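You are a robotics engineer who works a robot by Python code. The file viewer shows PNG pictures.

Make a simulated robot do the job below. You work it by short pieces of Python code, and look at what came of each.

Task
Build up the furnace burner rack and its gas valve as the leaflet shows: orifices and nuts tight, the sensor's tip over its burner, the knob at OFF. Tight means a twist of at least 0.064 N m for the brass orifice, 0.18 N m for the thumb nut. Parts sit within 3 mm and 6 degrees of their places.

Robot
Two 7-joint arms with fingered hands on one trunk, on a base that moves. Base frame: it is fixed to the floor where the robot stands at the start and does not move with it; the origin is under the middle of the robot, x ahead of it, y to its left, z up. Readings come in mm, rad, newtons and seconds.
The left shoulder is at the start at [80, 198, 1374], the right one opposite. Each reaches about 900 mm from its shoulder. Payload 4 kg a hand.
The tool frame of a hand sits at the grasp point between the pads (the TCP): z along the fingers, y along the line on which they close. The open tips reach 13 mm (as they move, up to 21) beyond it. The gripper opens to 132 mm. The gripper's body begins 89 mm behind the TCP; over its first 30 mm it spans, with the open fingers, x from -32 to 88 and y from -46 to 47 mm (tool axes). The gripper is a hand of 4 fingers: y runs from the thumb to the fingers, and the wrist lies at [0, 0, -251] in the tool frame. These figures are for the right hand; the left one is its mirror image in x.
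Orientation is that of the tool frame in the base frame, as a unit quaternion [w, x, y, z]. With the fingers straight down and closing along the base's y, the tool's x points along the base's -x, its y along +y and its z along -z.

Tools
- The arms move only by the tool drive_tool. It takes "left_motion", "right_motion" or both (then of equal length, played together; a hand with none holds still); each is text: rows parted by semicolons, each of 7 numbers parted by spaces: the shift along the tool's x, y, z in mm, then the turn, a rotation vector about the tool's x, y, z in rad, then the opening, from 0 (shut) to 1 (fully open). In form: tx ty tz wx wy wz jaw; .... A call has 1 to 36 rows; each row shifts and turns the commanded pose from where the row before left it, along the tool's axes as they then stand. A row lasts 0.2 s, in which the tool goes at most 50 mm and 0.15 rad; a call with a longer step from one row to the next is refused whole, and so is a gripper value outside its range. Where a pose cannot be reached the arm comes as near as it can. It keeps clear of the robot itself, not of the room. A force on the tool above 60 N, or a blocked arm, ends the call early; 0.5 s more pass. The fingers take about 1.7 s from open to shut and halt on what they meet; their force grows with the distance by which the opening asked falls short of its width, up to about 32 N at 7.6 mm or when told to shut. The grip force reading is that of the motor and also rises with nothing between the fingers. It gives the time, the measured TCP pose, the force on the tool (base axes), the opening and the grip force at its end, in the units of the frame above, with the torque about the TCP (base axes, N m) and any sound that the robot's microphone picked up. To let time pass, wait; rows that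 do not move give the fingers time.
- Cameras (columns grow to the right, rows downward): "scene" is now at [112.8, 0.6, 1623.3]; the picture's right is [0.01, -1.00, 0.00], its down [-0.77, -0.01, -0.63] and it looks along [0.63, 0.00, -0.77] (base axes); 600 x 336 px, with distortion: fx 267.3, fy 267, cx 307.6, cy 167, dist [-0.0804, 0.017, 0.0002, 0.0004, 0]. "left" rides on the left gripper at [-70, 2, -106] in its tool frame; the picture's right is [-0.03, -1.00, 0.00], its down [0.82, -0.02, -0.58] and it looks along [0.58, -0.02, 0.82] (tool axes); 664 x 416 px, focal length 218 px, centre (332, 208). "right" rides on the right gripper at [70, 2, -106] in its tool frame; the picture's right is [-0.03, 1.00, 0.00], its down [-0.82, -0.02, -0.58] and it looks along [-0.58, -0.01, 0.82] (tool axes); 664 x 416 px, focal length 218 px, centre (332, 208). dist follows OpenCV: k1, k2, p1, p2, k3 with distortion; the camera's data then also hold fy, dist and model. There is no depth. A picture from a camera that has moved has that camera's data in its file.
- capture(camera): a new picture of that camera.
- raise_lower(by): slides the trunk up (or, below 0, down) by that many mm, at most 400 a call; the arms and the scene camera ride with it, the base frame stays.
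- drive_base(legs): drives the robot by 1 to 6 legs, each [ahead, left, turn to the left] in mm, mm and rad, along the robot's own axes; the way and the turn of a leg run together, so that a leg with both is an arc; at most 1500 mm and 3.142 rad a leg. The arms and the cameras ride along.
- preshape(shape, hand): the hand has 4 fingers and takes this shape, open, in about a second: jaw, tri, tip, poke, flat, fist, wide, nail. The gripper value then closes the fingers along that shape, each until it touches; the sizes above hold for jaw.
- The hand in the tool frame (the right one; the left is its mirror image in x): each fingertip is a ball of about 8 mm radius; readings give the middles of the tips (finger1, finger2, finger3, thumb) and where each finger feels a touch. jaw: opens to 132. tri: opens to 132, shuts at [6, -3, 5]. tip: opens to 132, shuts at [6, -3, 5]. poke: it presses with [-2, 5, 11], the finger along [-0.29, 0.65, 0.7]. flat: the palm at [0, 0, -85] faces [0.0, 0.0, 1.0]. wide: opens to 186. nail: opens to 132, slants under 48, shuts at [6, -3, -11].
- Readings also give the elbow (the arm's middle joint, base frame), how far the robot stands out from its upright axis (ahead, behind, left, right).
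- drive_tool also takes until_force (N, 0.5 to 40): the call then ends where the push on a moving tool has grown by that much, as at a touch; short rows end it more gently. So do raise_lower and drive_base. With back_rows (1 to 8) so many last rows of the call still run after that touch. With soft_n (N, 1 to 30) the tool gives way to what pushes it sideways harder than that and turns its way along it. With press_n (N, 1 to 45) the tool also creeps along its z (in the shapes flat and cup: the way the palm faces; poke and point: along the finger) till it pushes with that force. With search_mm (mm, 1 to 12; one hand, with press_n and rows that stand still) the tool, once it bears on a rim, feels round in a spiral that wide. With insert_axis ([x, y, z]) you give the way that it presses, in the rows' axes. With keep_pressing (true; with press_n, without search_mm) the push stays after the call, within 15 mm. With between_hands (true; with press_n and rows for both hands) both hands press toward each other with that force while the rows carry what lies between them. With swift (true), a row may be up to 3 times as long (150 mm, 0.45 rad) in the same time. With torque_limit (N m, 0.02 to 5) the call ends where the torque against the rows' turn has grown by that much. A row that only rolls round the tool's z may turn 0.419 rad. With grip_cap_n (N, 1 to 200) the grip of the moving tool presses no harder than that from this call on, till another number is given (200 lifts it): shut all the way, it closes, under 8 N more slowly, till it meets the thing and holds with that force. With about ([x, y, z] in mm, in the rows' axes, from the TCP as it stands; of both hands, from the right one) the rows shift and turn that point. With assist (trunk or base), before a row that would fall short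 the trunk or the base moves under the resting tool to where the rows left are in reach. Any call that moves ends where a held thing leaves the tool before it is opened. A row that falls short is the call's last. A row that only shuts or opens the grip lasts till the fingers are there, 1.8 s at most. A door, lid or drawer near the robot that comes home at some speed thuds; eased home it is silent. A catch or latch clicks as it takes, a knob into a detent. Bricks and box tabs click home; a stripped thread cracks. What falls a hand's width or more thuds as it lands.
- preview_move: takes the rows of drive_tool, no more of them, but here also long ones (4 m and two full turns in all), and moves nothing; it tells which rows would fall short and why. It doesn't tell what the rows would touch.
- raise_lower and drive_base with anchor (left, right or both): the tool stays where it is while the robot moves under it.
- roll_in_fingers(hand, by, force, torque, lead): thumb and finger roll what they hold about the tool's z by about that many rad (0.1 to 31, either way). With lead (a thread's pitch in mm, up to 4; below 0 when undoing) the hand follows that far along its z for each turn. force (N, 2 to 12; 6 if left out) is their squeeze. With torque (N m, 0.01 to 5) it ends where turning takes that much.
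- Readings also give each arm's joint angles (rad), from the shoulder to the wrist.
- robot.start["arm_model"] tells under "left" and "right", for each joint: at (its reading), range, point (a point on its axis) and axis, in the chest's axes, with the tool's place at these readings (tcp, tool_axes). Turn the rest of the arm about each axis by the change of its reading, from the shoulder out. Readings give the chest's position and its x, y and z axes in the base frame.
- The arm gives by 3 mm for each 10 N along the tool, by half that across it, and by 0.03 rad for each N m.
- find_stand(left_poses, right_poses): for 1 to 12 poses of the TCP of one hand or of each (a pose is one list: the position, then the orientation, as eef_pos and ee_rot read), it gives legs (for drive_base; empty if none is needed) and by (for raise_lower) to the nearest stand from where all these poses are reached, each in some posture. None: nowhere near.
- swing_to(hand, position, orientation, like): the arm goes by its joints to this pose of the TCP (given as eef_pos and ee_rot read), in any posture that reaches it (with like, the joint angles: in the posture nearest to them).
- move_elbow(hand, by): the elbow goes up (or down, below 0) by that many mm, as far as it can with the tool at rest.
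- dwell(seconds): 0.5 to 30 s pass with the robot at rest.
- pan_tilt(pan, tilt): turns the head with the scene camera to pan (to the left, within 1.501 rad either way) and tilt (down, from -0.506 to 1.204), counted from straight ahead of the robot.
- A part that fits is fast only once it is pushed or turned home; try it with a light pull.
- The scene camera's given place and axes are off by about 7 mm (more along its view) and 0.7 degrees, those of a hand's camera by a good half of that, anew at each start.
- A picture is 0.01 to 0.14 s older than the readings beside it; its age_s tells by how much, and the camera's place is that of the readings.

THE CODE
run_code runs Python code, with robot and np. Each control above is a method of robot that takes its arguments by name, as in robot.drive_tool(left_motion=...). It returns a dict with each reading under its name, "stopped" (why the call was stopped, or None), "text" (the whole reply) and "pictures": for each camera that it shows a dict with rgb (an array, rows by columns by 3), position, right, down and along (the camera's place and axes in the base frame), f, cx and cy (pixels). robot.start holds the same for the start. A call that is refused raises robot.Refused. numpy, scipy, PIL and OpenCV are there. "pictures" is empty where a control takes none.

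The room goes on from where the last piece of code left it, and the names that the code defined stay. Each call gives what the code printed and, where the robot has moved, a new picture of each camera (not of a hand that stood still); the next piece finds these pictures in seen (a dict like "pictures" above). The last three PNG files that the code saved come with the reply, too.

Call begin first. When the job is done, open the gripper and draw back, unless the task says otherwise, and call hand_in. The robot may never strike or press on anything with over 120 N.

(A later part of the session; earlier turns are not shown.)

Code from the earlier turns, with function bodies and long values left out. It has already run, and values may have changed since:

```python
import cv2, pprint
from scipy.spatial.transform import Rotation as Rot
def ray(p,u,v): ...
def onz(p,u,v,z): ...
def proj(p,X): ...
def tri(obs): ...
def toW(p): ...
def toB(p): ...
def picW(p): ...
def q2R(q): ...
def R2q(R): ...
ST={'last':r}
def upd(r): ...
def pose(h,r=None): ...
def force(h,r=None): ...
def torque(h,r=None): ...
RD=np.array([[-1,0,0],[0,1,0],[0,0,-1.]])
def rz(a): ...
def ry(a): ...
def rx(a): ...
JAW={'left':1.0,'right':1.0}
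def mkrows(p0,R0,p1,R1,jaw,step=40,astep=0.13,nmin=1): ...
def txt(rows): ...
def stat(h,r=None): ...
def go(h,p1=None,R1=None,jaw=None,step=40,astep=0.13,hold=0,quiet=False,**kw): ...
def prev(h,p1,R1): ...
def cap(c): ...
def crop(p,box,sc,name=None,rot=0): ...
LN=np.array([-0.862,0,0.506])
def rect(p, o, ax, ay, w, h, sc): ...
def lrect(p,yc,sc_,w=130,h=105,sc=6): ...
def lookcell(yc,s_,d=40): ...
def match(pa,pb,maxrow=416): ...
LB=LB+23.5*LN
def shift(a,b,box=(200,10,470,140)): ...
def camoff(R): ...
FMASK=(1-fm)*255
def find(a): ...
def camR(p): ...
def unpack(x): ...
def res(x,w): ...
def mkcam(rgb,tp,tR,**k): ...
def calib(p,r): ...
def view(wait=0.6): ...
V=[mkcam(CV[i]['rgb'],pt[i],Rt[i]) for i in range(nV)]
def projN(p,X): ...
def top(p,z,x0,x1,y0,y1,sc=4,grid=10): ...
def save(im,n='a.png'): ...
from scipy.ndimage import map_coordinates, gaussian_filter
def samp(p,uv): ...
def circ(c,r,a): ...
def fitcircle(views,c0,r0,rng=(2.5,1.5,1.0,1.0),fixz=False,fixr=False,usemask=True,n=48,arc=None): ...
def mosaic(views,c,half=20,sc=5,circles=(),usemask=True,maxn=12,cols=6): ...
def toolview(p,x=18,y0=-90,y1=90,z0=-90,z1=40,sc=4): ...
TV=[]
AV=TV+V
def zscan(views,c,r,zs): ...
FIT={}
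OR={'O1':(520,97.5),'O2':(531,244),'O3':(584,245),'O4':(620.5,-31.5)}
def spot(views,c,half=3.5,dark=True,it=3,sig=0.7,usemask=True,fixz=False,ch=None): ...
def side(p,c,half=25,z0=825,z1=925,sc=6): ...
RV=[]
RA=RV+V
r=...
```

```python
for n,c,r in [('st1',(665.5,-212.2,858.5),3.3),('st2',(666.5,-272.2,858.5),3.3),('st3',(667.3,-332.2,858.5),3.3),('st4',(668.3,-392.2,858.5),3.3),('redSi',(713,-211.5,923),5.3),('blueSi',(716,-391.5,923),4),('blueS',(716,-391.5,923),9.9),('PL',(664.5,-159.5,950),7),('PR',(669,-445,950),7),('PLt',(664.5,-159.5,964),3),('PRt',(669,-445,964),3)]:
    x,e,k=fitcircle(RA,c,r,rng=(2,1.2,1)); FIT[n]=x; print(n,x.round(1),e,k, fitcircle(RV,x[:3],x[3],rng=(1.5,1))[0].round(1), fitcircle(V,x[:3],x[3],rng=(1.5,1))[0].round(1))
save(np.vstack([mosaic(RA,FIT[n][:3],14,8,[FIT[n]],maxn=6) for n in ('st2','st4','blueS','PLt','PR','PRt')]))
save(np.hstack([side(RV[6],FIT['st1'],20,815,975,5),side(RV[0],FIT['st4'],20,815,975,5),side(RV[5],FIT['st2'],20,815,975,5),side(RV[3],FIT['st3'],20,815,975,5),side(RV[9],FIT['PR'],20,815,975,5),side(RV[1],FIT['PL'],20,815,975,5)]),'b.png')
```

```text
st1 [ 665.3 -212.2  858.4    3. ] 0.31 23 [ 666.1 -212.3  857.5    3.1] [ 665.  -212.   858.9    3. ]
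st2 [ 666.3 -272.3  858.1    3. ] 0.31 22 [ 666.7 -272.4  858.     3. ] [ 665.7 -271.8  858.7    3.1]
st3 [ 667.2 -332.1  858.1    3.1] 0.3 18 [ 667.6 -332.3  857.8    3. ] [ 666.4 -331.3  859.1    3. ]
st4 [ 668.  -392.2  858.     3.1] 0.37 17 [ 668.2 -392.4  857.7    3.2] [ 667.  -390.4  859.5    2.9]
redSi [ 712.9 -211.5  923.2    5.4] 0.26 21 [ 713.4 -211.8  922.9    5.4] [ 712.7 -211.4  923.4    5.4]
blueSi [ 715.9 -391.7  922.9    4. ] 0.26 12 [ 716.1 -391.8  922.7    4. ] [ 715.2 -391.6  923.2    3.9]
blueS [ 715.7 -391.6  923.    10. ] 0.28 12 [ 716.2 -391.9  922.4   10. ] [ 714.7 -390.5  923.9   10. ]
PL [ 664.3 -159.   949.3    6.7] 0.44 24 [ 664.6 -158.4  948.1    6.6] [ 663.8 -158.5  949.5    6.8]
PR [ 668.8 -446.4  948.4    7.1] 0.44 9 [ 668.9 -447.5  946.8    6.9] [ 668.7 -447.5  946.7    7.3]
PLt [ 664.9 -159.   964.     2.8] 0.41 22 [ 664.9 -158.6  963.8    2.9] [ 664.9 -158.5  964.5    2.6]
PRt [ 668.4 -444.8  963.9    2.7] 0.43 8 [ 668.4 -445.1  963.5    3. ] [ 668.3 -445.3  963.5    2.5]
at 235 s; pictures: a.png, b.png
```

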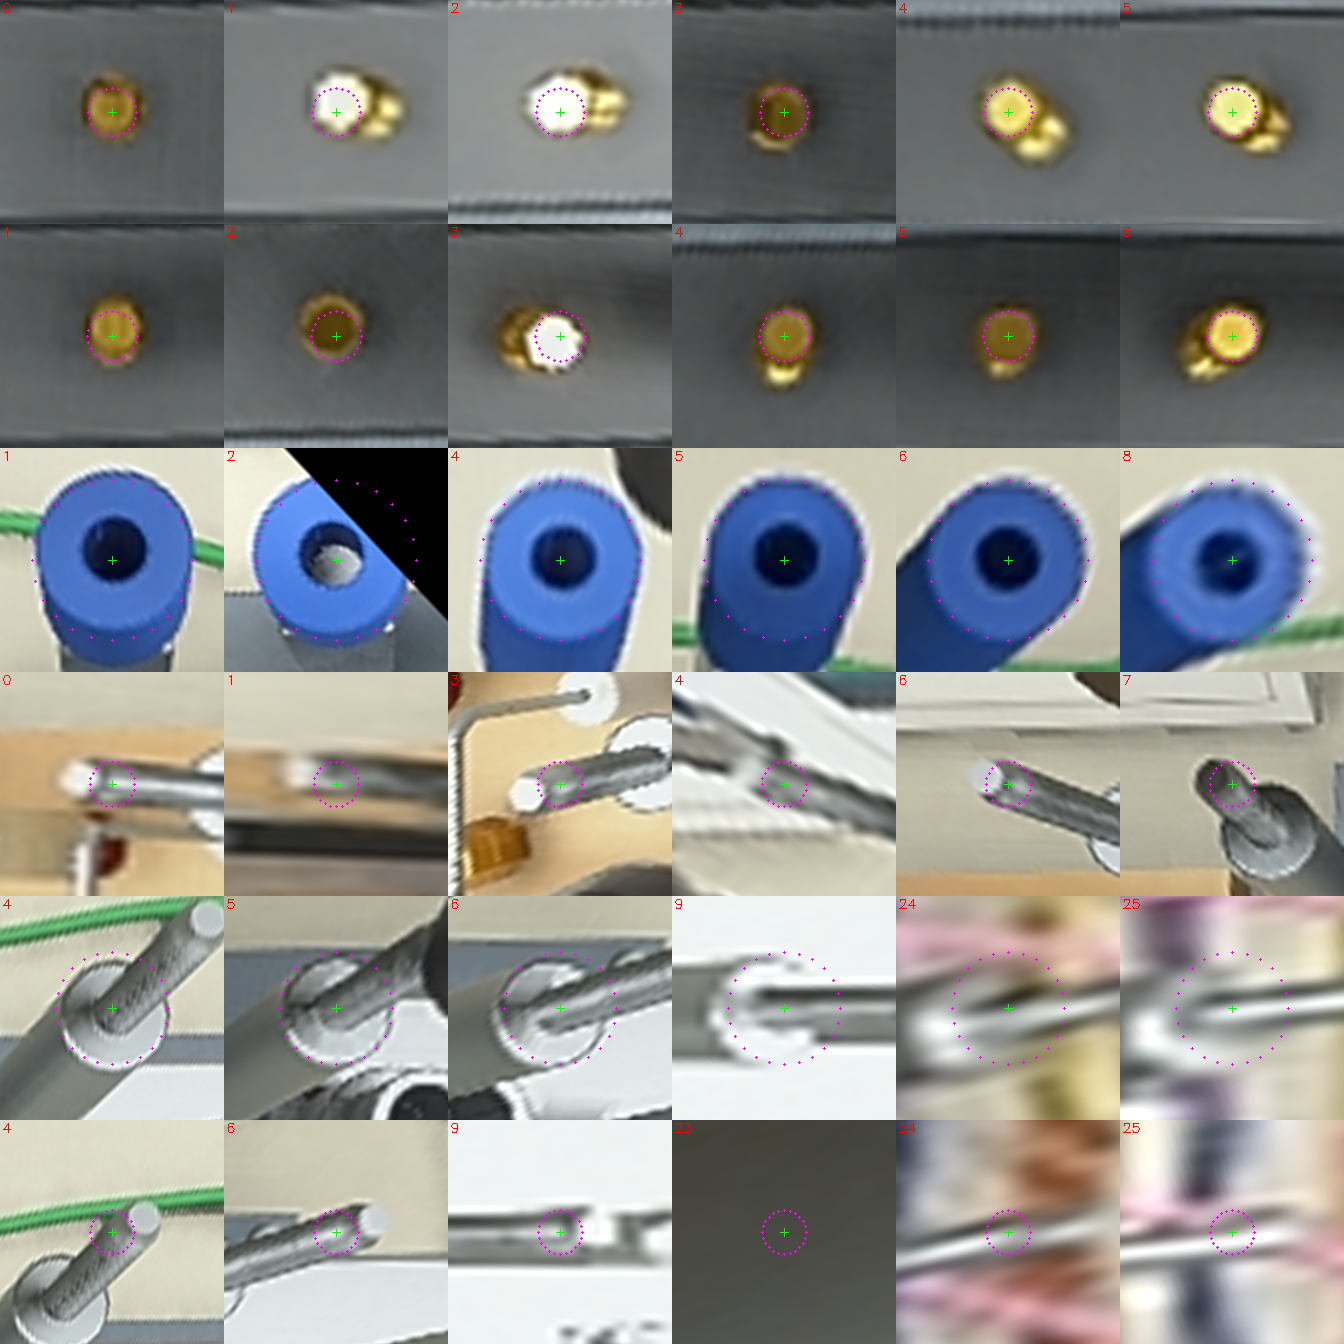

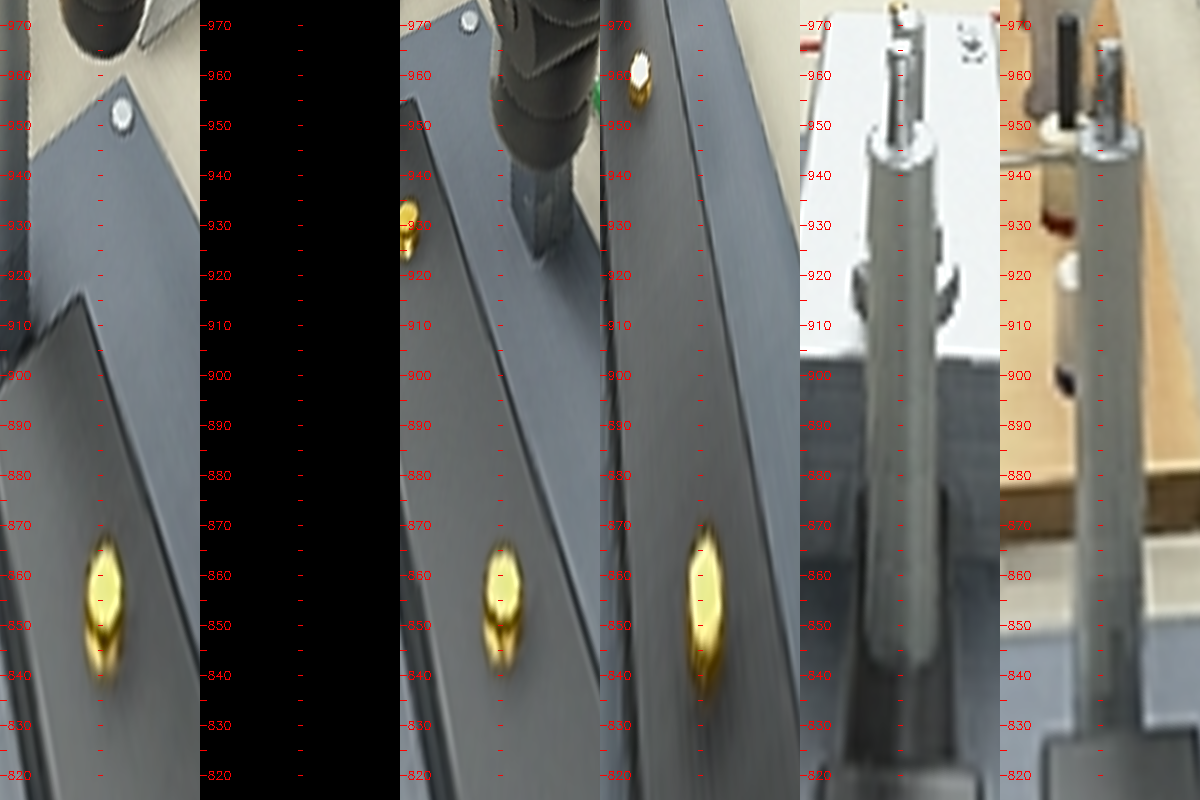

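```python
STUD={1:np.array([665.6,-212.2,858.]),2:np.array([666.5,-272.3,858.]),3:np.array([667.4,-332.2,858.]),4:np.array([668.2,-392.3,858.])}
PL=np.array([664.8,-159.7,946.]);PR=np.array([668.7,-444.7,946.]);REDS=np.array([713.1,-211.6,923.]);BLUS=np.array([716.0,-391.7,923.])
# obstacles: x,y,r,ztop
OB={'PL':(*PL[:2],7,946),'PLt':(*PL[:2],3,966),'PR':(*PR[:2],7,946),'PRt':(*PR[:2],3,966),'redS':(*REDS[:2],10,923),'blueS':(*BLUS[:2],10,923),
    'knob':(612,23,14,860),'ign':(661,-12,9,866),'ignt':(661,-12,3.5,903),'sen':(662,-76,7,866),'spring':(604,-77,6,858)}
for k in range(6): OB['sent%d'%k]=(662-10*k,-76-0.5*k,5,897)
for n in('S1','S2','S3','S4'): OB[n]=(*FIT[n][:2],13,871)
for n in('B1','B2','B3','B4'): OB[n]=(*FIT[n][:2],18,891); OB[n+'t']=(*FIT[n][:2],14,913)
for n in('O1','O2','O3','O4'): OB[n]=(*FIT[n][:2],8,857)
OB['coil']=(572.5,196.7,17,862);OB['orange']=(506.6,186.6,13.5,857);OB['red']=(476.6,48.2,9,850);OB['N1']=(492.9,237.1,14,849);OB['N2']=(543.8,-79.1,14,849)
def handpts(w):
    S=[]
    J=[((w/2+7.5,5),8),((w/2+20,-13.5),10),((38.7+0.295*w,-42),12),((28,-90),12)]
    for sx in(18,-18):
        for sy in(1,-1):
            for (a,ra),(b,rb) in zip(J[:-1],J[1:]):
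                for t in np.linspace(0,1,8): S.append([sx,sy*(a[0]*(1-t)+b[0]*t),a[1]*(1-t)+b[1]*t,ra*(1-t)+rb*t])
    for x in np.linspace(-32,32,9):
        for y in np.linspace(-43,43,11): S.append([x,y,-88,3])
    for x in np.linspace(35,86,7):
        for y in np.linspace(-24,24,7): S.append([x,y,-88,3])
    return np.array(S)
def clear(tp,R,w,skip=(),n=3):
    S=handpts(w); Q=tp+S[:,:3]@R.T; out=[]
    for k,(x,y,r_,z) in OB.items():
        if k in skip: continue
        dr=np.hypot(Q[:,0]-x,Q[:,1]-y)-r_; dz=Q[:,2]-z
        d=np.where((dr>0)&(dz>0),np.hypot(dr,dz),np.maximum(dr,dz))-S[:,3]; out.append((round(float(d.min()),1),k))
    d=((Q-(LB+LN*-16))@LN-S[:,3]); m=(Q[:,1]>-140)&(Q[:,1]<300)
    if m.any(): out.append((round(float(d[m].min()),1),'leaflet'))
    return sorted(out)[:n]
PIN=np.array([18,0,5.])
def tcp_for(P_,R,off=PIN): return np.array(P_,float)-R@off
for n,als in [('O1',(-21,39,99,159)),('O2',(-60,0,60,120)),('O3',(-55,5,65,125,-115)),('O4',(-111,-51,9,69,129,189))]:
    for a in als:
        R=rz(a)@RD; print(n,a,clear(tcp_for([*FIT[n][:2],844.5],R),R,26,(n,)))
for k in STUD:
    print(k,[(a,clear(tcp_for([*STUD[k][:2],859],rz(a)@RD),rz(a)@RD,20,n=1)[0]) for a in range(-180,180,15)])
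```

```text
O1 -21 [(-6.4, 'S1'), (-1.0, 'S2'), (21.6, 'red')]
O1 39 [(7.5, 'S1'), (16.7, 'S2'), (19.9, 'orange')]
O1 99 [(7.6, 'S1'), (30.4, 'red'), (33.3, 'coil')]
O1 159 [(11.5, 'S2'), (17.5, 'red'), (20.0, 'orange')]
O2 -60 [(-4.8, 'N1'), (-2.9, 'orange'), (0.0, 'O3')]
O2 0 [(-9.0, 'coil'), (10.4, 'O3'), (12.7, 'orange')]
O2 60 [(-0.1, 'O3'), (4.0, 'N1'), (6.6, 'coil')]
O2 120 [(-4.8, 'N1'), (12.0, 'O3'), (19.5, 'orange')]
O3 -55 [(-16.1, 'coil'), (-10.3, 'B4'), (-6.4, 'B4t')]
O3 5 [(-5.7, 'coil'), (10.0, 'B3'), (14.0, 'B3t')]
O3 65 [(-10.6, 'B4'), (-6.7, 'B4t'), (9.7, 'O2')]
O3 125 [(-3.4, 'O2'), (6.7, 'coil'), (12.4, 'B4')]
O3 -115 [(-8.6, 'coil'), (3.5, 'O2'), (12.8, 'B4')]
O4 -111 [(-14.5, 'sent2'), (-12.4, 'sent1'), (-11.8, 'S4')]
O4 -51 [(-13.4, 'sent4'), (-10.8, 'sent5'), (-6.3, 'ign')]
O4 9 [(-13.6, 'sent3'), (-11.6, 'sent0'), (-10.2, 'sent4')]
O4 69 [(-14.4, 'ign'), (-12.2, 'knob'), (-11.8, 'S4')]
O4 129 [(-18.1, 'S4'), (-11.3, 'knob'), (-6.3, 'ign')]
O4 189 [(-13.6, 'sent3'), (-12.2, 'S4'), (-10.2, 'sent4')]
1 [(-180, (-11.1, 'PL')), (-165, (-4.7, 'PL')), (-150, (4.8, 'PL')), (-135, (6.2, 'PL')), (-120, (-2.1, 'PLt')), (-105, (-9.1, 'redS')), (-90, (-19.0, 'redS')), (-75, (-10.2, 'redS')), (-60, (-9.2, 'redS')), (-45, (-17.7, 'redS')), (-30, (-14.3, 'redS')), (-15, (-7.2, 'redS')), (0, (-11.1, 'PL')), (15, (-6.4, 'redS')), (30, (-13.5, 'redS')), (45, (-18.4, 'PL')), (60, (-10.2, 'redS')), (75, (-9.1, 'redS')), (90, (-19.0, 'redS')), (105, (-10.2, 'redS')), (120, (-7.9, 'PL')), (135, (-17.1, 'PL')), (150, (-9.9, 'PL')), (165, (-3.5, 'PL'))]
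2 [(-180, (27.3, 'redS')), (-165, (28.6, 'redS')), (-150, (26.0, 'redS')), (-135, (26.0, 'redS')), (-120, (26.0, 'redS')), (-105, (26.0, 'redS')), (-90, (28.6, 'redS')), (-75, (27.3, 'redS')), (-60, (17.2, 'redS')), (-45, (10.8, 'redS')), (-30, (10.8, 'redS')), (-15, (4.9, 'redS')), (0, (-2.7, 'redS')), (15, (2.8, 'redS')), (30, (13.9, 'redS')), (45, (22.6, 'redS')), (60, (22.6, 'redS')), (75, (13.9, 'redS')), (90, (2.8, 'redS')), (105, (-2.7, 'redS')), (120, (5.0, 'redS')), (135, (10.8, 'redS')), (150, (10.8, 'redS')), (165, (17.2, 'redS'))]
3 [(-180, (28.8, 'blueS')), (-165, (18.5, 'blueS')), (-150, (11.6, 'blueS')), (-135, (10.8, 'blueS')), (-120, (6.6, 'blueS')), (-105, (-2.2, 'blueS')), (-90, (1.8, 'blueS')), (-75, (12.8, 'blueS')), (-60, (22.1, 'blueS')), (-45, (23.6, 'blueS')), (-30, (15.5, 'blueS')), (-15, (4.3, 'blueS')), (0, (-2.5, 'blueS')), (15, (3.8, 'blueS')), (30, (11.6, 'blueS')), (45, (10.8, 'blueS')), (60, (16.5, 'blueS')), (75, (26.3, 'blueS')), (90, (29.5, 'blueS')), (105, (26.0, 'blueS')), (120, (26.0, 'blueS')), (135, (26.0, 'blueS')), (150, (26.0, 'blueS')), (165, (28.0, 'blueS'))]
4 [(-180, (-11.2, 'PR')), (-165, (-4.5, 'PR')), (-150, (-8.7, 'PR')), (-135, (-18.3, 'PR')), (-120, (-8.9, 'PR')), (-105, (-9.0, 'blueS')), (-90, (-18.7, 'blueS')), (-75, (-10.1, 'blueS')), (-60, (-9.4, 'blueS')), (-45, (-17.9, 'blueS')), (-30, (-14.0, 'blueS')), (-15, (-7.0, 'blueS')), (0, (-11.2, 'PR')), (15, (-6.2, 'blueS')), (30, (-13.3, 'blueS')), (45, (-18.6, 'blueS')), (60, (-10.4, 'blueS')), (75, (-9.0, 'blueS')), (90, (-18.7, 'blueS')), (105, (-10.1, 'blueS')), (120, (-2.4, 'PRt')), (135, (5.6, 'PR')), (150, (5.4, 'PR')), (165, (-3.8, 'PR'))]
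at 235 s; pictures: none, as the robot has not moved
```

```python
H='right'
def mv(p1=None,R1=None,jaw=None,tol=4,**kw):
    p0,R0=pose(H); r=go(H,p1,R1,jaw,quiet=True,**kw)
    if p1 is not None and 'until_force' not in kw and 'press_n' not in kw:
        e=np.linalg.norm(pose(H)[0]-p1)
        if e>tol or r['stopped']: stat(H); raise RuntimeError('short by %.1f %s'%(e,r['stopped']))
    return r
def yaw(R): return np.degrees(np.arctan2(-R[1,0],-R[0,0]))
ROLL={'a':-135.}
def turn_to(p1,a,**kw):
    # go to p1 and roll a (deg, unwrapped), without taking the short way round
    p0,R0=pose(H); a0=yaw(R0); a0+=360*round((ROLL['a']-a0)/360)
    n=int(np.ceil(abs(a-a0)/150+1e-6)) or 1
    for i in range(1,n+1):
        r=mv(p0+(np.array(p1,float)-p0)*i/n,rz(a0+(a-a0)*i/n)@RD,**kw); ROLL['a']=a0+(a-a0)*i/n
    return r
def rel(d,R1=None,jaw=None,v=None,step=40,hold=0,**kw):
    # relative move in W by d
    p0,R0=(v['tp'],v['tR']) if v is not None else pose(H)
    if jaw is not None: JAW[H]=jaw
    rows=mkrows(p0,R0,p0+np.array(d,float),R0 if R1 is None else R1,JAW[H],step)+[[0,0,0,0,0,0,JAW[H]]]*hold
    return upd(robot.drive_tool(right_motion=txt(rows),**kw))
def intool(v,X): return v['tR'].T@(np.array(X)-v['tp'])
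def show(v,box=(232,70,432,230),sc=5,marks=(),circles=(),gamma=0.8):
    im=cv2.resize(v['rgb'][box[1]:box[3],box[0]:box[2]],None,fx=sc,fy=sc,interpolation=cv2.INTER_CUBIC); im=(255*(im/255.)**gamma).astype('u1')
    f=lambda X:tuple(int(round(a)) for a in (projN(v,X)-box[:2]+0.5)*sc-0.5)
    for X in marks: cv2.drawMarker(im,f(X),(0,255,0),cv2.MARKER_CROSS,9,1)
    for c in circles:
        for X in circ(c[:3],c[3],np.linspace(0,6.283,24,endpoint=False)): cv2.circle(im,f(X),1,(255,0,255),-1)
    return im
mv([600,-100,1000])
a=99; R=rz(a)@RD
turn_to(tcp_for([*FIT['O1'][:2],960],R),a,jaw=0.21)
mv(tcp_for([*FIT['O1'][:2],880],R),R)
v=view(); stat(H)
x,e,k=spot([v],FIT['O1'],2.5,fixz=True,usemask=False); print(x,intool(v,x),v['tips'])
save(show(v,marks=[FIT['O1']]))
```

```text
right t 245.9 p [517.2 117.7 883.7] z [ 0.007  0.005 -1.   ] y [-0.989 -0.146 -0.008] F [0.2 0.2 0.4] T [ 0.03 -0.04 -0.01] w 27.4 g 0.2 stop None
numpy/_core/fromnumeric.py:3860: RuntimeWarning: Mean of empty slice.
  return _methods._mean(a, axis=axis, dtype=dtype,
numpy/_core/_methods.py:144: RuntimeWarning: invalid value encountered in scalar divide
  ret = ret.dtype.type(ret / rcount)
Traceback (most recent call last):
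  File "code38", line 37, in <module>
    x,e,k=spot([v],FIT['O1'],2.5,fixz=True,usemask=False); print(x,intool(v,x),v['tips'])
          ~~~~^^^^^^^^^^^^^^^^^^^^^^^^^^^^^^^^^^^^^^^^^^^
  File "code34", line 17, in spot
    Q=np.array([onz(*o,c[2]) for o in obs]); c=np.median(Q,0); e=np.linalg.norm(Q-c,axis=1)
                                                                 ~~~~~~~~~~~~~~^^^^^^^^^^^^
numpy.exceptions.AxisError: axis 1 is out of bounds for array of dimension 1
at 246 s; pictures: scene, right
```

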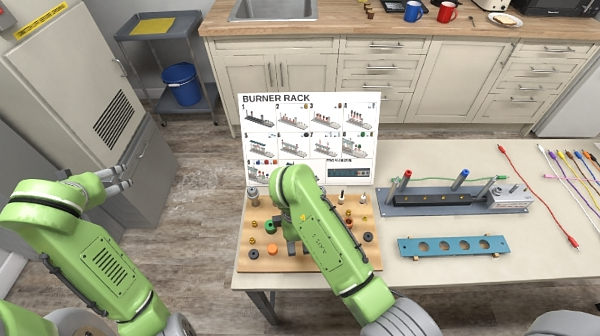

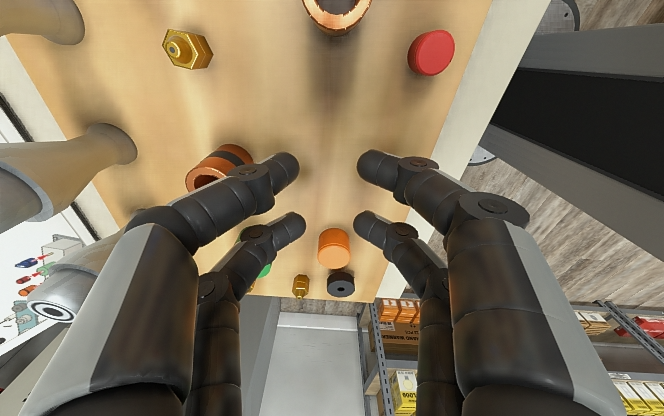

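```python
print(ST['last']['text'])
print(onz(v,174,48,857),FIT['O1'])
im=show(v,(0,0,664,416),2,marks=[FIT[n][:3] for n in('O1','O2','O3','S1','S2','orange','red','coil','N1','B1','B2')]); save(im)
vbad=v
```

```text
time_s: 245.9
left_eef_pos: [204.8, 66.3, 1090.2]
left_ee_rot: [-0.384, 0.524, 0.737, 0.182]
left_force: [-0.1, 0.7, -0.2]
left_mean force: [0.3, 0.02, 0.34]
left_ft_torque: [0.02, -0.03, 0.01]
left_grip_width: 132.0
left_gripper_force: 0.1
left_shape: jaw
left_fingertips: [[-18.3, 74.3, 4.9], [18.8, 74.0, 5.2], [18.6, -74.3, 5.2], [-17.6, -74.5, 5.1]]
left_joint angles: [0.667, -0.089, 0.468, 2.272, 2.335, 2.211, 0.627]
left_elbow: [381.6, -260.6, 1000.3]
right_eef_pos: [645.7, -42.0, 883.7]
right_ee_rot: [-0.004, 1.0, -0.019, -0.002]
right_force: [-0.2, 0.2, 0.4]
right_mean force: [0.18, -0.21, 0.04]
right_ft_torque: [0.04, 0.02, -0.01]
right_grip_width: 27.4
right_gripper_force: 0.2
right_shape: tip
right_fingertips: [[18.0, 22.3, 5.5], [-17.7, 21.5, 4.5], [-18.2, -21.6, 4.6], [18.6, -22.3, 4.7]]
right_joint angles: [-0.602, -0.379, 1.292, 0.96, 2.253, 2.372, -0.436]
right_elbow: [766.8, -318.5, 1079.5]
trunk travel left (down, up): [-719.0, 121.0]
robot x, y, heading: [597.4, -446.9, 1.385]
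stands out: [500.0, 275.0, 563.0, 313.0]
chest position: [597.1, -445.8, 1308.8]
chest axes: [[0.1844, 0.9829, -0.0014], [-0.9829, 0.1844, -0.0009], [-0.0007, 0.0016, 1.0]]
head pan, tilt: [0.0, 0.901]
[592.778  60.676 857.   ] [520.264  99.321 857.095]
at 246 s; pictures: a.png
```

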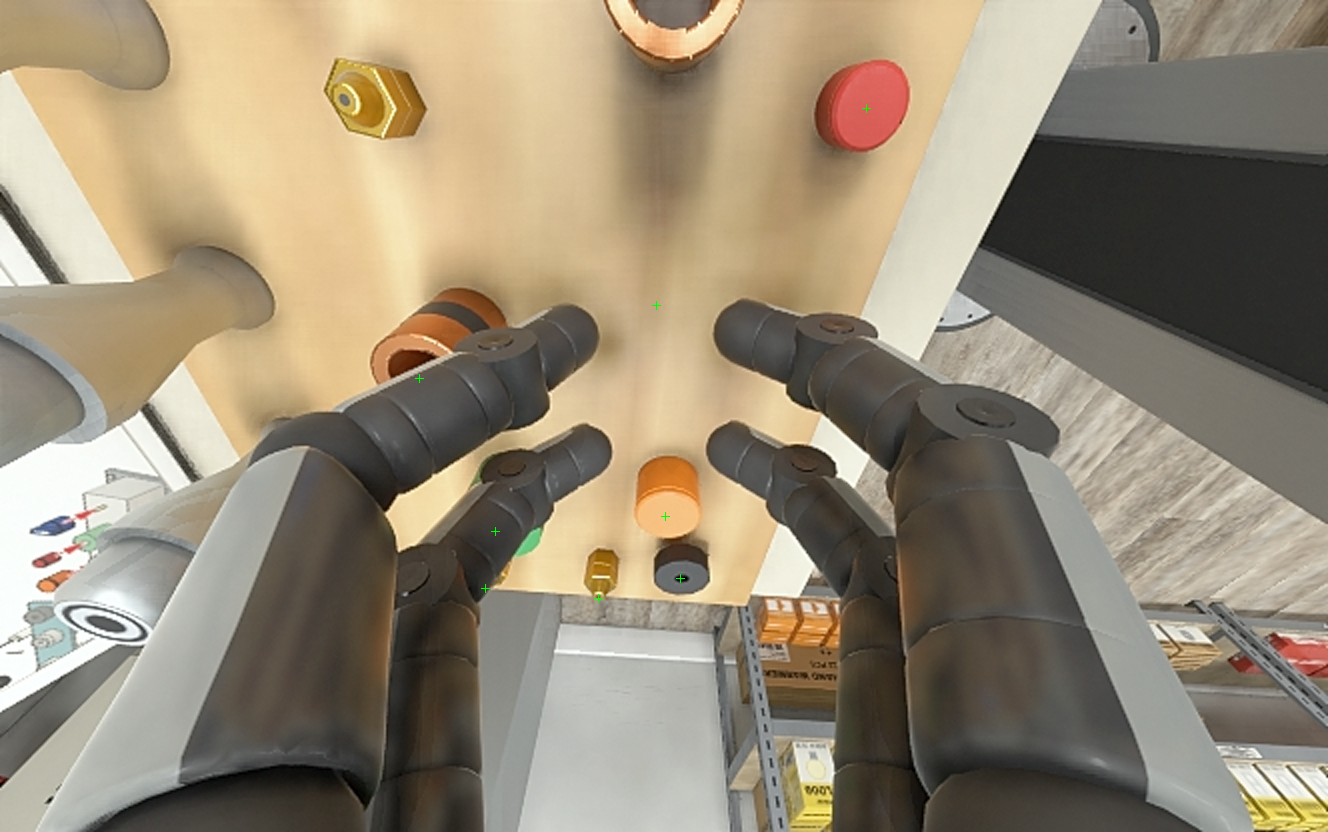

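```python
mv([520,110,960]); 
W1=[]
for p_,a in [([560,110,960],90),([590,60,960],45),([590,60,960],0)]:
    turn_to(p_,a,jaw=1); W1.append(view())
x,e,k=spot(W1+[vbad],[592.8,60.7,857],2.5); print(x,e,k)
marks=[FIT[n][:3] for n in('O1','O2','O3','O4','S1','S2','S3','S4','orange','red','coil','N1','N2','B1','B2','B3','B4')]
save(show(W1[2],(0,0,664,300),2,marks=marks)); save(mosaic(W1+[vbad],[x[0],x[1],850],14,8),'b.png')
```

```text
right t 247.6 p [564.6 109.1 960.2] z [-0.012 -0.001 -1.   ] y [-1.    -0.005  0.012] F [-0.4  0.4  0.1] T [ 0.05  0.02 -0.01] w 81.6 g 0.0 stop None
Traceback (most recent call last):
  File "code40", line 5, in <module>
    turn_to(p_,a,jaw=1); W1.append(view())
    ~~~~~~~^^^^^^^^^^^^
  File "code38", line 16, in turn_to
    r=mv(p0+(np.array(p1,float)-p0)*i/n,rz(a0+(a-a0)*i/n)@RD,**kw); ROLL['a']=a0+(a-a0)*i/n
  File "code38", line 7, in mv
    if e>tol or r['stopped']: stat(H); raise RuntimeError('short by %.1f %s'%(e,r['stopped']))
                                       ^^^^^^^^^^^^^^^^^^^^^^^^^^^^^^^^^^^^^^^^^^^^^^^^^^^^^^^
RuntimeError: short by 4.7 None
at 248 s; pictures: scene, right
```

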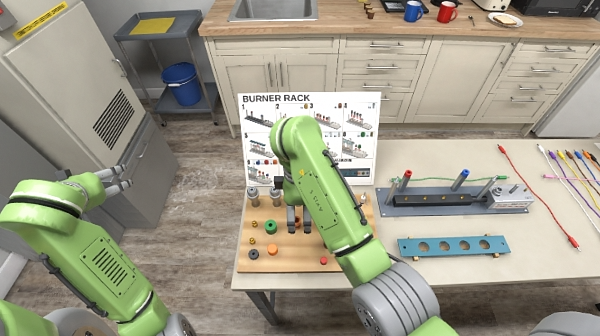

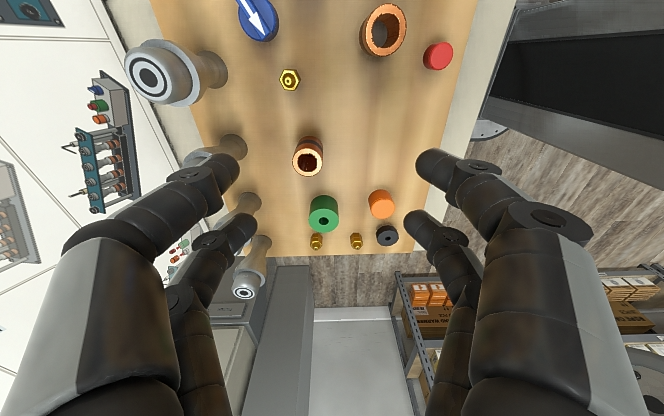

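```python
def mv(p1=None,R1=None,jaw=None,tol=9,**kw):
    r=go(H,p1,R1,jaw,quiet=True,**kw)
    if p1 is not None and 'until_force' not in kw and 'press_n' not in kw:
        e=np.linalg.norm(pose(H)[0]-p1)
        if e>tol or r['stopped']: stat(H); raise RuntimeError('short by %.1f %s'%(e,r['stopped']))
    return r
def settle(p1,R1,tol=0.7,atol=0.005,n=4,off=PIN,verbose=False):
    # servo so that the tool point 'off' is where it should be
    for i in range(n+1):
        v=view(0.5); e=(np.array(p1)+R1@off)-(v['tp']+v['tR']@off); ea=Rot.from_matrix(R1@v['tR'].T).as_rotvec()
        if verbose: print('  settle',e.round(1),(ea*1000).round(1))
        if (np.linalg.norm(e[:2])<tol and abs(e[2])<1.5*tol and np.linalg.norm(ea)<atol) or i==n: return v
        Rn=R1 if np.linalg.norm(ea)>=atol else v['tR']
        rel(np.array(p1)+R1@off-Rn@off-v['tp'],Rn,v=v)
ROLL['a']=90
W1=[settle([560,110,960],rz(90)@RD,verbose=True)]
for p_,a in [([590,60,960],45),([590,60,960],0)]:
    turn_to(p_,a,jaw=1); W1.append(settle(p_,rz(a)@RD,verbose=True))
x,e,k=spot(W1+[vbad],[592.8,60.7,857],2.5); print(x,e,k)
marks=[FIT[n][:3] for n in('O1','O2','O3','O4','S1','S2','S3','S4','orange','red','coil','N1','N2','B1','B2','B3','B4')]
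save(show(W1[2],(0,0,664,300),2,marks=marks)); save(mosaic(W1+[vbad],[x[0],x[1],850],14,8),'b.png')
```

```text
settle [-3.9  0.6  0.7] [ 1.5 -4.8 -5.7]
  settle [ 0.3 -0.2 -0.5] [1.7 3.  3.7]
  settle [ 1.  -0.2  0.1] [2.9 3.6 4.1]
  settle [-0.7  0.9 -0.6] [-5.3 -7.  -3.3]
  settle [-0.7  0.1 -0.2] [ 5.2 -0.7 -4.9]
  settle [ 0.6 -0.   0.1] [-0.9  2.2  1.8]
  settle [-0.5 -0.6 -0.3] [ 1.2 -1.  -1.6]
  settle [-0.   0.8 -0.2] [ 1.6 -3.4 -2.2]
  settle [ 0.2 -1.   1.1] [ 0.8 -1.4 -1.6]
  settle [-0.4  0.5 -0.6] [ 1.8 -2.4 -2. ]
[594.515  61.554 856.792] 0.5 4
at 260 s; pictures: scene, right, a.png, b.png
```

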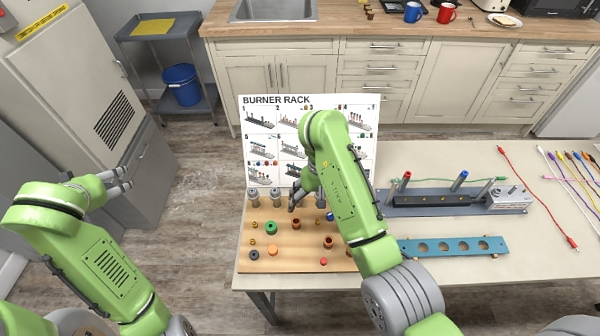

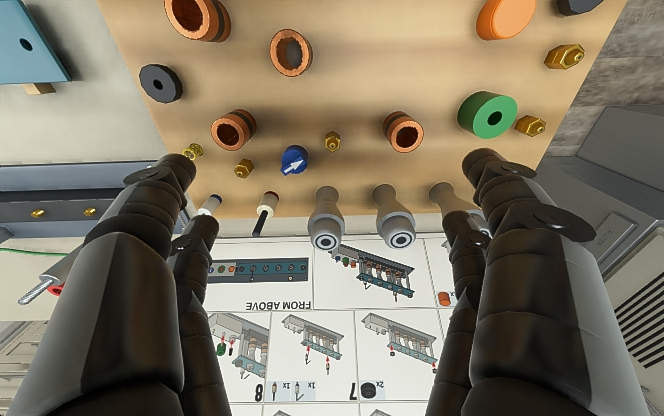

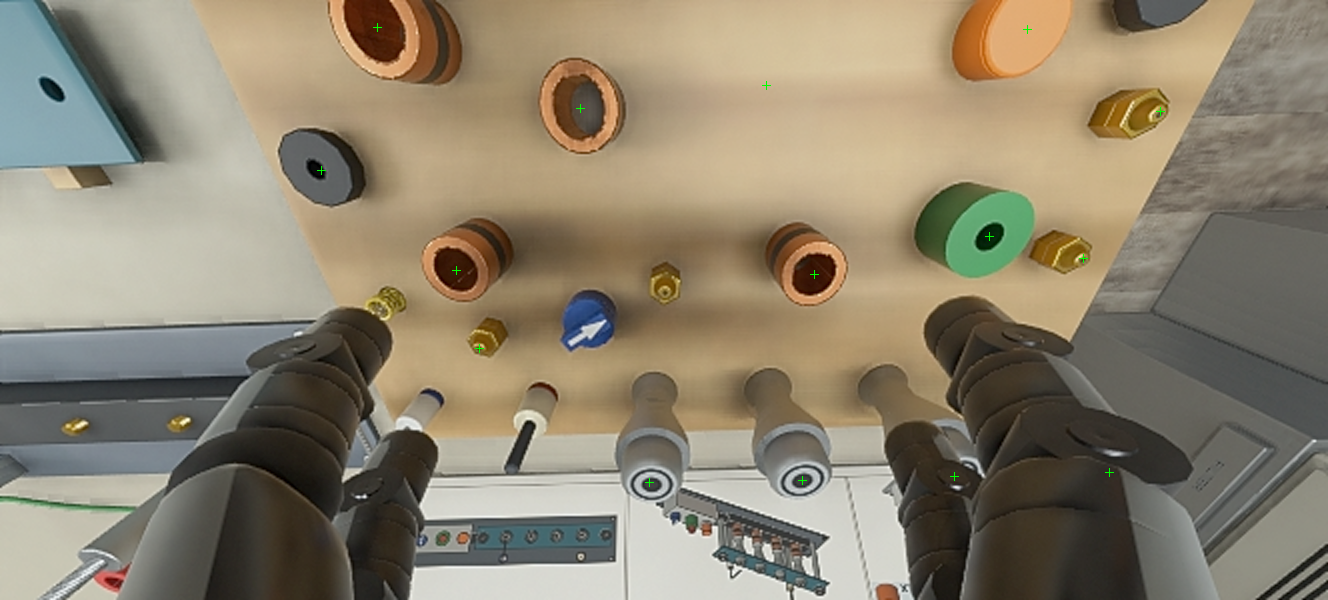

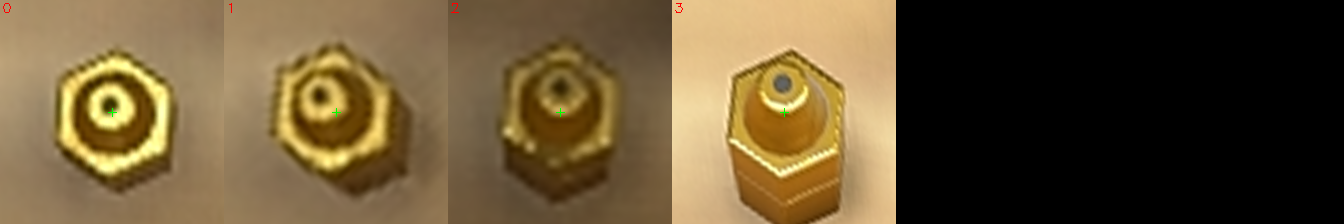

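```python
FIT['O1']=x; OB['O1']=(*x[:2],8,857); OB['knob']=(612,23.5,13.5,860)
def scan(P_,w,skip,step=10,off=PIN,top_=8):
    out=[(clear(tcp_for(P_,rz(a)@RD,off),rz(a)@RD,w,skip,1)[0],a) for a in range(-180,180,step)]
    return [(a,c) for c,a in sorted(out,reverse=True)[:top_]]
for n in('O1','O2','O3','O4'): print(n,scan([*FIT[n][:2],844.5],22,(n,),5))
print('O4 wo S4',scan([*FIT['O4'][:2],844.5],22,('O4','S4'),5))
print('O4 wo S4,knob',scan([*FIT['O4'][:2],844.5],22,('O4','S4','knob'),5))
print('O3 wo O2',scan([*FIT['O3'][:2],844.5],22,('O3','O2'),5))
print('O2 wo O3',scan([*FIT['O2'][:2],844.5],22,('O3','O2'),5))
```

```text
O1 [(115, (3.9, 'S1')), (110, (2.9, 'B1')), (120, (1.4, 'S1')), (170, (1.0, 'knob')), (165, (-0.4, 'S1')), (105, (-0.6, 'B1')), (175, (-1.5, 'knob')), (125, (-1.5, 'S1'))]
O2 [(65, (2.3, 'N1')), (60, (1.2, 'O3')), (70, (0.5, 'N1')), (15, (-0.2, 'O3')), (75, (-1.2, 'N1')), (130, (-1.3, 'N1')), (55, (-1.9, 'O3')), (20, (-2.5, 'O3'))]
O3 [(25, (5.0, 'coil')), (115, (5.0, 'O2')), (30, (4.5, 'B4')), (110, (4.2, 'B4')), (85, (2.5, 'B4')), (20, (2.4, 'coil')), (105, (2.3, 'B4')), (80, (2.3, 'B4'))]
O4 [(40, (-7.1, 'ign')), (35, (-7.2, 'sent1')), (105, (-7.5, 'ignt')), (100, (-8.7, 'S4')), (-80, (-8.7, 'S4')), (160, (-9.2, 'S4')), (30, (-9.7, 'sent2')), (-75, (-10.0, 'spring'))]
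O4 wo S4 [(90, (-1.0, 'knob')), (95, (-1.9, 'ign')), (100, (-4.3, 'ign')), (85, (-4.6, 'ign')), (-85, (-6.1, 'spring')), (155, (-6.7, 'knob')), (40, (-7.1, 'ign')), (35, (-7.2, 'sent1'))]
O4 wo S4,knob [(145, (2.6, 'sent5')), (140, (0.2, 'ign')), (90, (-0.9, 'ign')), (150, (-1.3, 'sent5')), (95, (-1.9, 'ign')), (135, (-2.4, 'ign')), (100, (-4.3, 'ign')), (85, (-4.6, 'ign'))]
O3 wo O2 [(120, (9.7, 'B4')), (125, (7.0, 'coil')), (115, (6.7, 'B4')), (25, (5.0, 'coil')), (30, (4.5, 'B4')), (130, (4.4, 'coil')), (110, (4.2, 'B4')), (85, (2.5, 'B4'))]
O2 wo O3 [(25, (6.6, 'coil')), (55, (6.3, 'N1')), (30, (5.4, 'coil')), (50, (5.2, 'coil')), (35, (4.7, 'coil')), (45, (4.6, 'coil')), (40, (4.4, 'coil')), (60, (4.3, 'N1'))]
at 260 s; pictures: none, as the robot has not moved
```

```python
a=115; R=rz(a)@RD
turn_to(tcp_for([*FIT['O1'][:2],945],R),a,jaw=0.16,hold=4)
print([clear(tcp_for([*FIT['O1'][:2],z],R),R,21,('O1',),2) for z in (920,900,880,860,844.5)])
settle(tcp_for([*FIT['O1'][:2],925],R),R,tol=1.2,atol=0.008)
mv(tcp_for([*FIT['O1'][:2],875],R),R,step=20)
v=settle(tcp_for([*FIT['O1'][:2],875],R),R,verbose=True); stat(H)
x,e,k=spot([v],FIT['O1'],2.5,fixz=True,usemask=False); print(x,intool(v,x),v['tips'])
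save(show(v,marks=[FIT['O1']]))
```

```text
[[(27.7, 'B1t'), (36.2, 'B1')], [(19.2, 'B1t'), (23.4, 'S1')], [(7.0, 'S1'), (13.3, 'B1t')], [(3.8, 'S1'), (10.1, 'B1')], [(3.8, 'S1'), (6.7, 'B1')]]
  settle [-0.5 -0.8  0.6] [-4.2  2.6  1.4]
  settle [-0.9  1.1 -0. ] [4.6 0.4 3.8]
  settle [ 0.9 -0.1  0.6] [-3.2 -1.  -6. ]
  settle [ 0.1 -0.1 -0.3] [-2.2 -1.2  4.2]
right t 272.0 p [586.2  77.4 879.9] z [-0.001  0.002 -1.   ] y [-0.908 -0.418 -0.   ] F [-0.1 -0.2  0.4] T [0.01 0.02 0.03] w 20.8 g 0.1 stop None
[594.14   61.554 856.792] [18.035  0.333 23.488] [[ 17.5  18.3   4.9]
 [-18.   17.9   5.2]
 [-18.2 -18.7   4.3]
 [ 18.4 -18.7   4.7]]
at 272 s; pictures: scene, right, a.png
```

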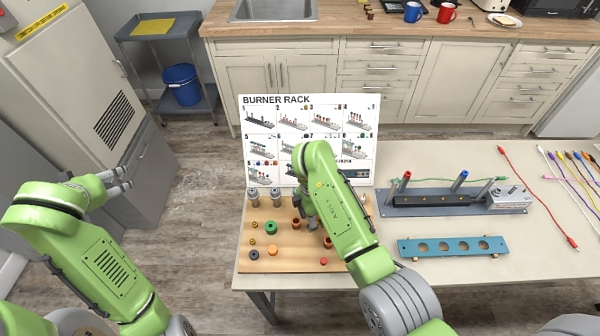

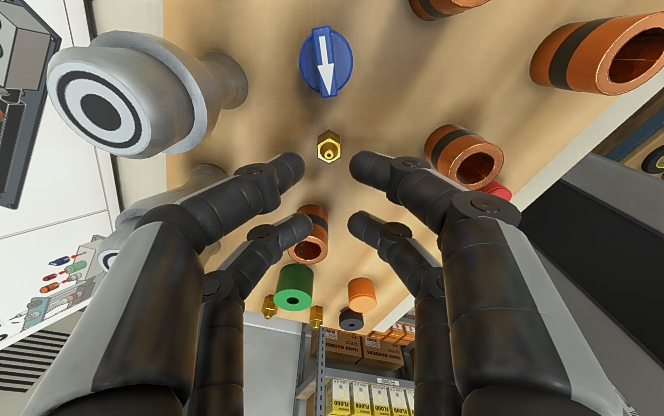

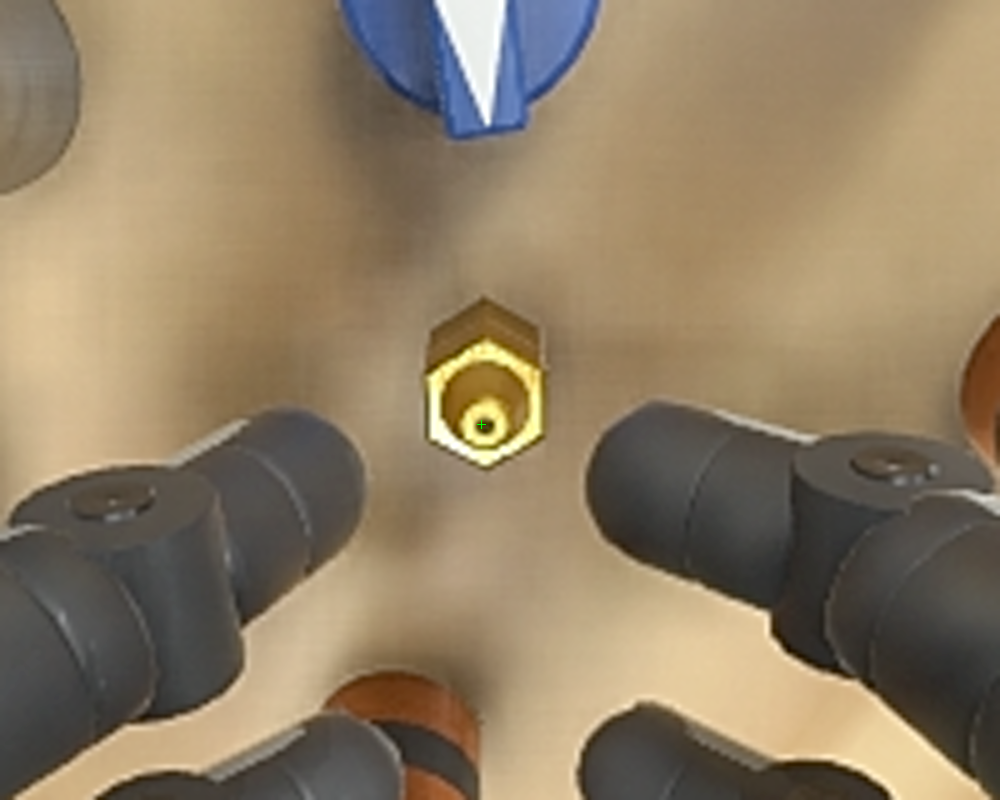

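```python
tgt=tcp_for([*FIT['O1'][:2],845],R)
r=rel(tgt-v['tp'],v=v,step=6,until_force=4); stat(H)
v=view(); x,e,k=spot([v],FIT['O1'],2.5,fixz=True,usemask=False); print(x,intool(v,x),v['tp'])
im1=show(v,(272,110,392,230),5)
t=intool(v,x)
if np.hypot(t[0]-18,t[1])<1.2:
    r=rel([0,0,0],jaw=0,grip_cap_n=14); print(r['text'])
    v=view(); x,e,k=spot([v],FIT['O1'],2.5,fixz=True,usemask=False); print(x,intool(v,x),v['tips'])
save(np.hstack([im1,show(v,(272,110,392,230),5)]))
```

```text
right t 273.6 p [587.7  77.5 850.9] z [ 0.001  0.003 -1.   ] y [-0.907 -0.42  -0.002] F [-0.1 -0.2  1.9] T [0.02 0.   0.01] w 20.6 g 0.1 stop None
[594.515  62.429 856.792] [16.908  0.742 -6.202] [588.091  78.104 850.634]
at 274 s; pictures: scene, right, a.png
```

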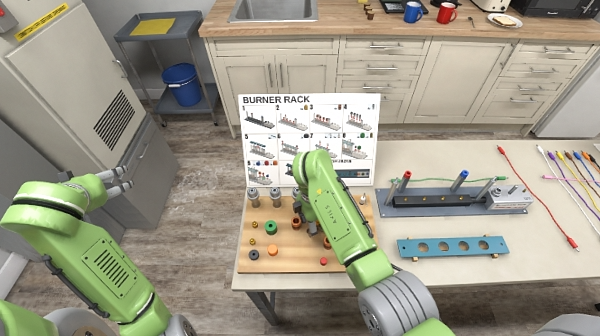

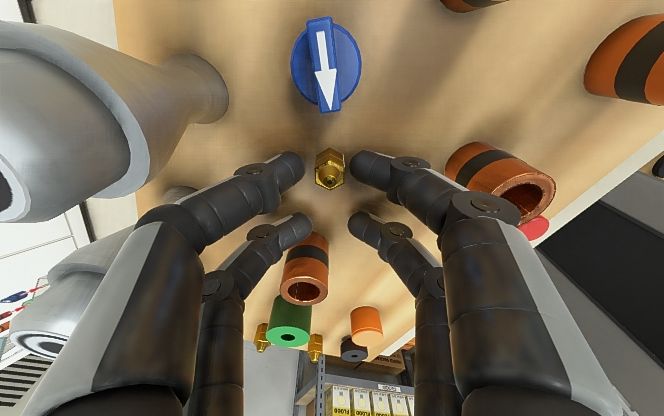

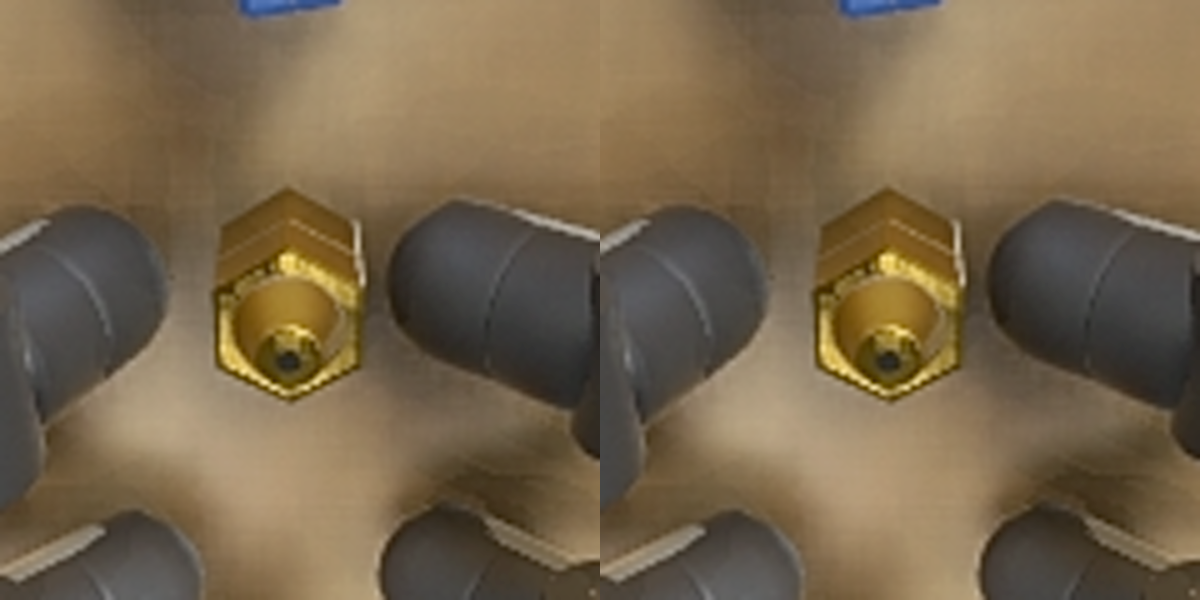

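```python
def rtxt(r=None):
    r=r or ST['last']; print('\n'.join(l for l in r['text'].split('\n') if not l.startswith(('left_','trunk','stands','chest','head','robot x','right_elbow','right_ee_rot','right_shape'))))
rtxt()
def tmove(d,w=(0,0,0),jaw=None,n=1,hold=0,**kw):
    if jaw is not None: JAW[H]=jaw
    return upd(robot.drive_tool(right_motion=txt([[*(np.array(d,float)/n),*(np.array(w,float)/n),JAW[H]]]*n+[[0,0,0,0,0,0,JAW[H]]]*hold),**kw))
tmove([t[0]-18,t[1],0])
v=view(); x,e,k=spot([v],FIT['O1'],2.5,fixz=True,usemask=False); t=intool(v,x); print(x,t,v['tp'],ST['last']['right_mean force'])
im1=show(v,(272,110,392,230),5)
if np.hypot(t[0]-18,t[1])<1.2:
    r=tmove([0,0,0],jaw=0,grip_cap_n=14); rtxt()
    v=view(); x,e,k=spot([v],FIT['O1'],2.5,fixz=True,usemask=False); print(x,intool(v,x),v['tips'])
save(np.hstack([im1,show(v,(272,110,392,230),5)]))
```

```text
time_s: 274.2
right_eef_pos: [698.2, 19.7, 850.8]
right_force: [-0.7, 0.6, 2.1]
right_mean force: [0.4, -0.04, 1.13]
right_ft_torque: [-0.01, -0.02, -0.01]
right_grip_width: 20.7
right_gripper_force: 0.0
right_fingertips: [[17.5, 18.3, 4.9], [-18.0, 17.9, 5.2], [-18.2, -18.7, 4.3], [18.4, -18.7, 4.7]]
right_touch: [-, -, -, [18.9, -21.1, 14.5]]
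right_joint angles: [-0.435, -0.188, 1.222, 0.681, 2.416, 2.121, -0.728]
[594.39   61.929 856.792] [18.544  0.173 -6.372] [586.728  78.827 850.446] [0.35, 0.19, 1.61]
time_s: 276.1
right_eef_pos: [697.0, 19.6, 851.3]
right_force: [-0.4, 0.8, 2.8]
right_mean force: [0.06, -0.07, 1.63]
right_ft_torque: [0.07, -0.09, 0.02]
right_grip_width: 7.7
right_gripper_force: 0.1
right_fingertips: [[17.7, 14.7, 5.9], [-18.3, 12.2, 6.0], [-18.4, -12.9, 4.4], [17.2, -12.8, 5.8]]
right_touch: [[18.7, 9.1, 6.8], -, -, [17.7, -11.4, 10.2]]
right_joint angles: [-0.438, -0.192, 1.223, 0.684, 2.414, 2.121, -0.724]
right joints allow a turn about the tool's z of: [4.014, -2.443]
[593.14   61.179 856.792] [18.774  1.246 -6.553] [[ 17.1  15.3   4.6]
 [-18.3   5.8   4.9]
 [-18.2  -6.9   5. ]
 [ 18.2 -12.1   6. ]]
at 277 s; pictures: scene, right, a.png
```

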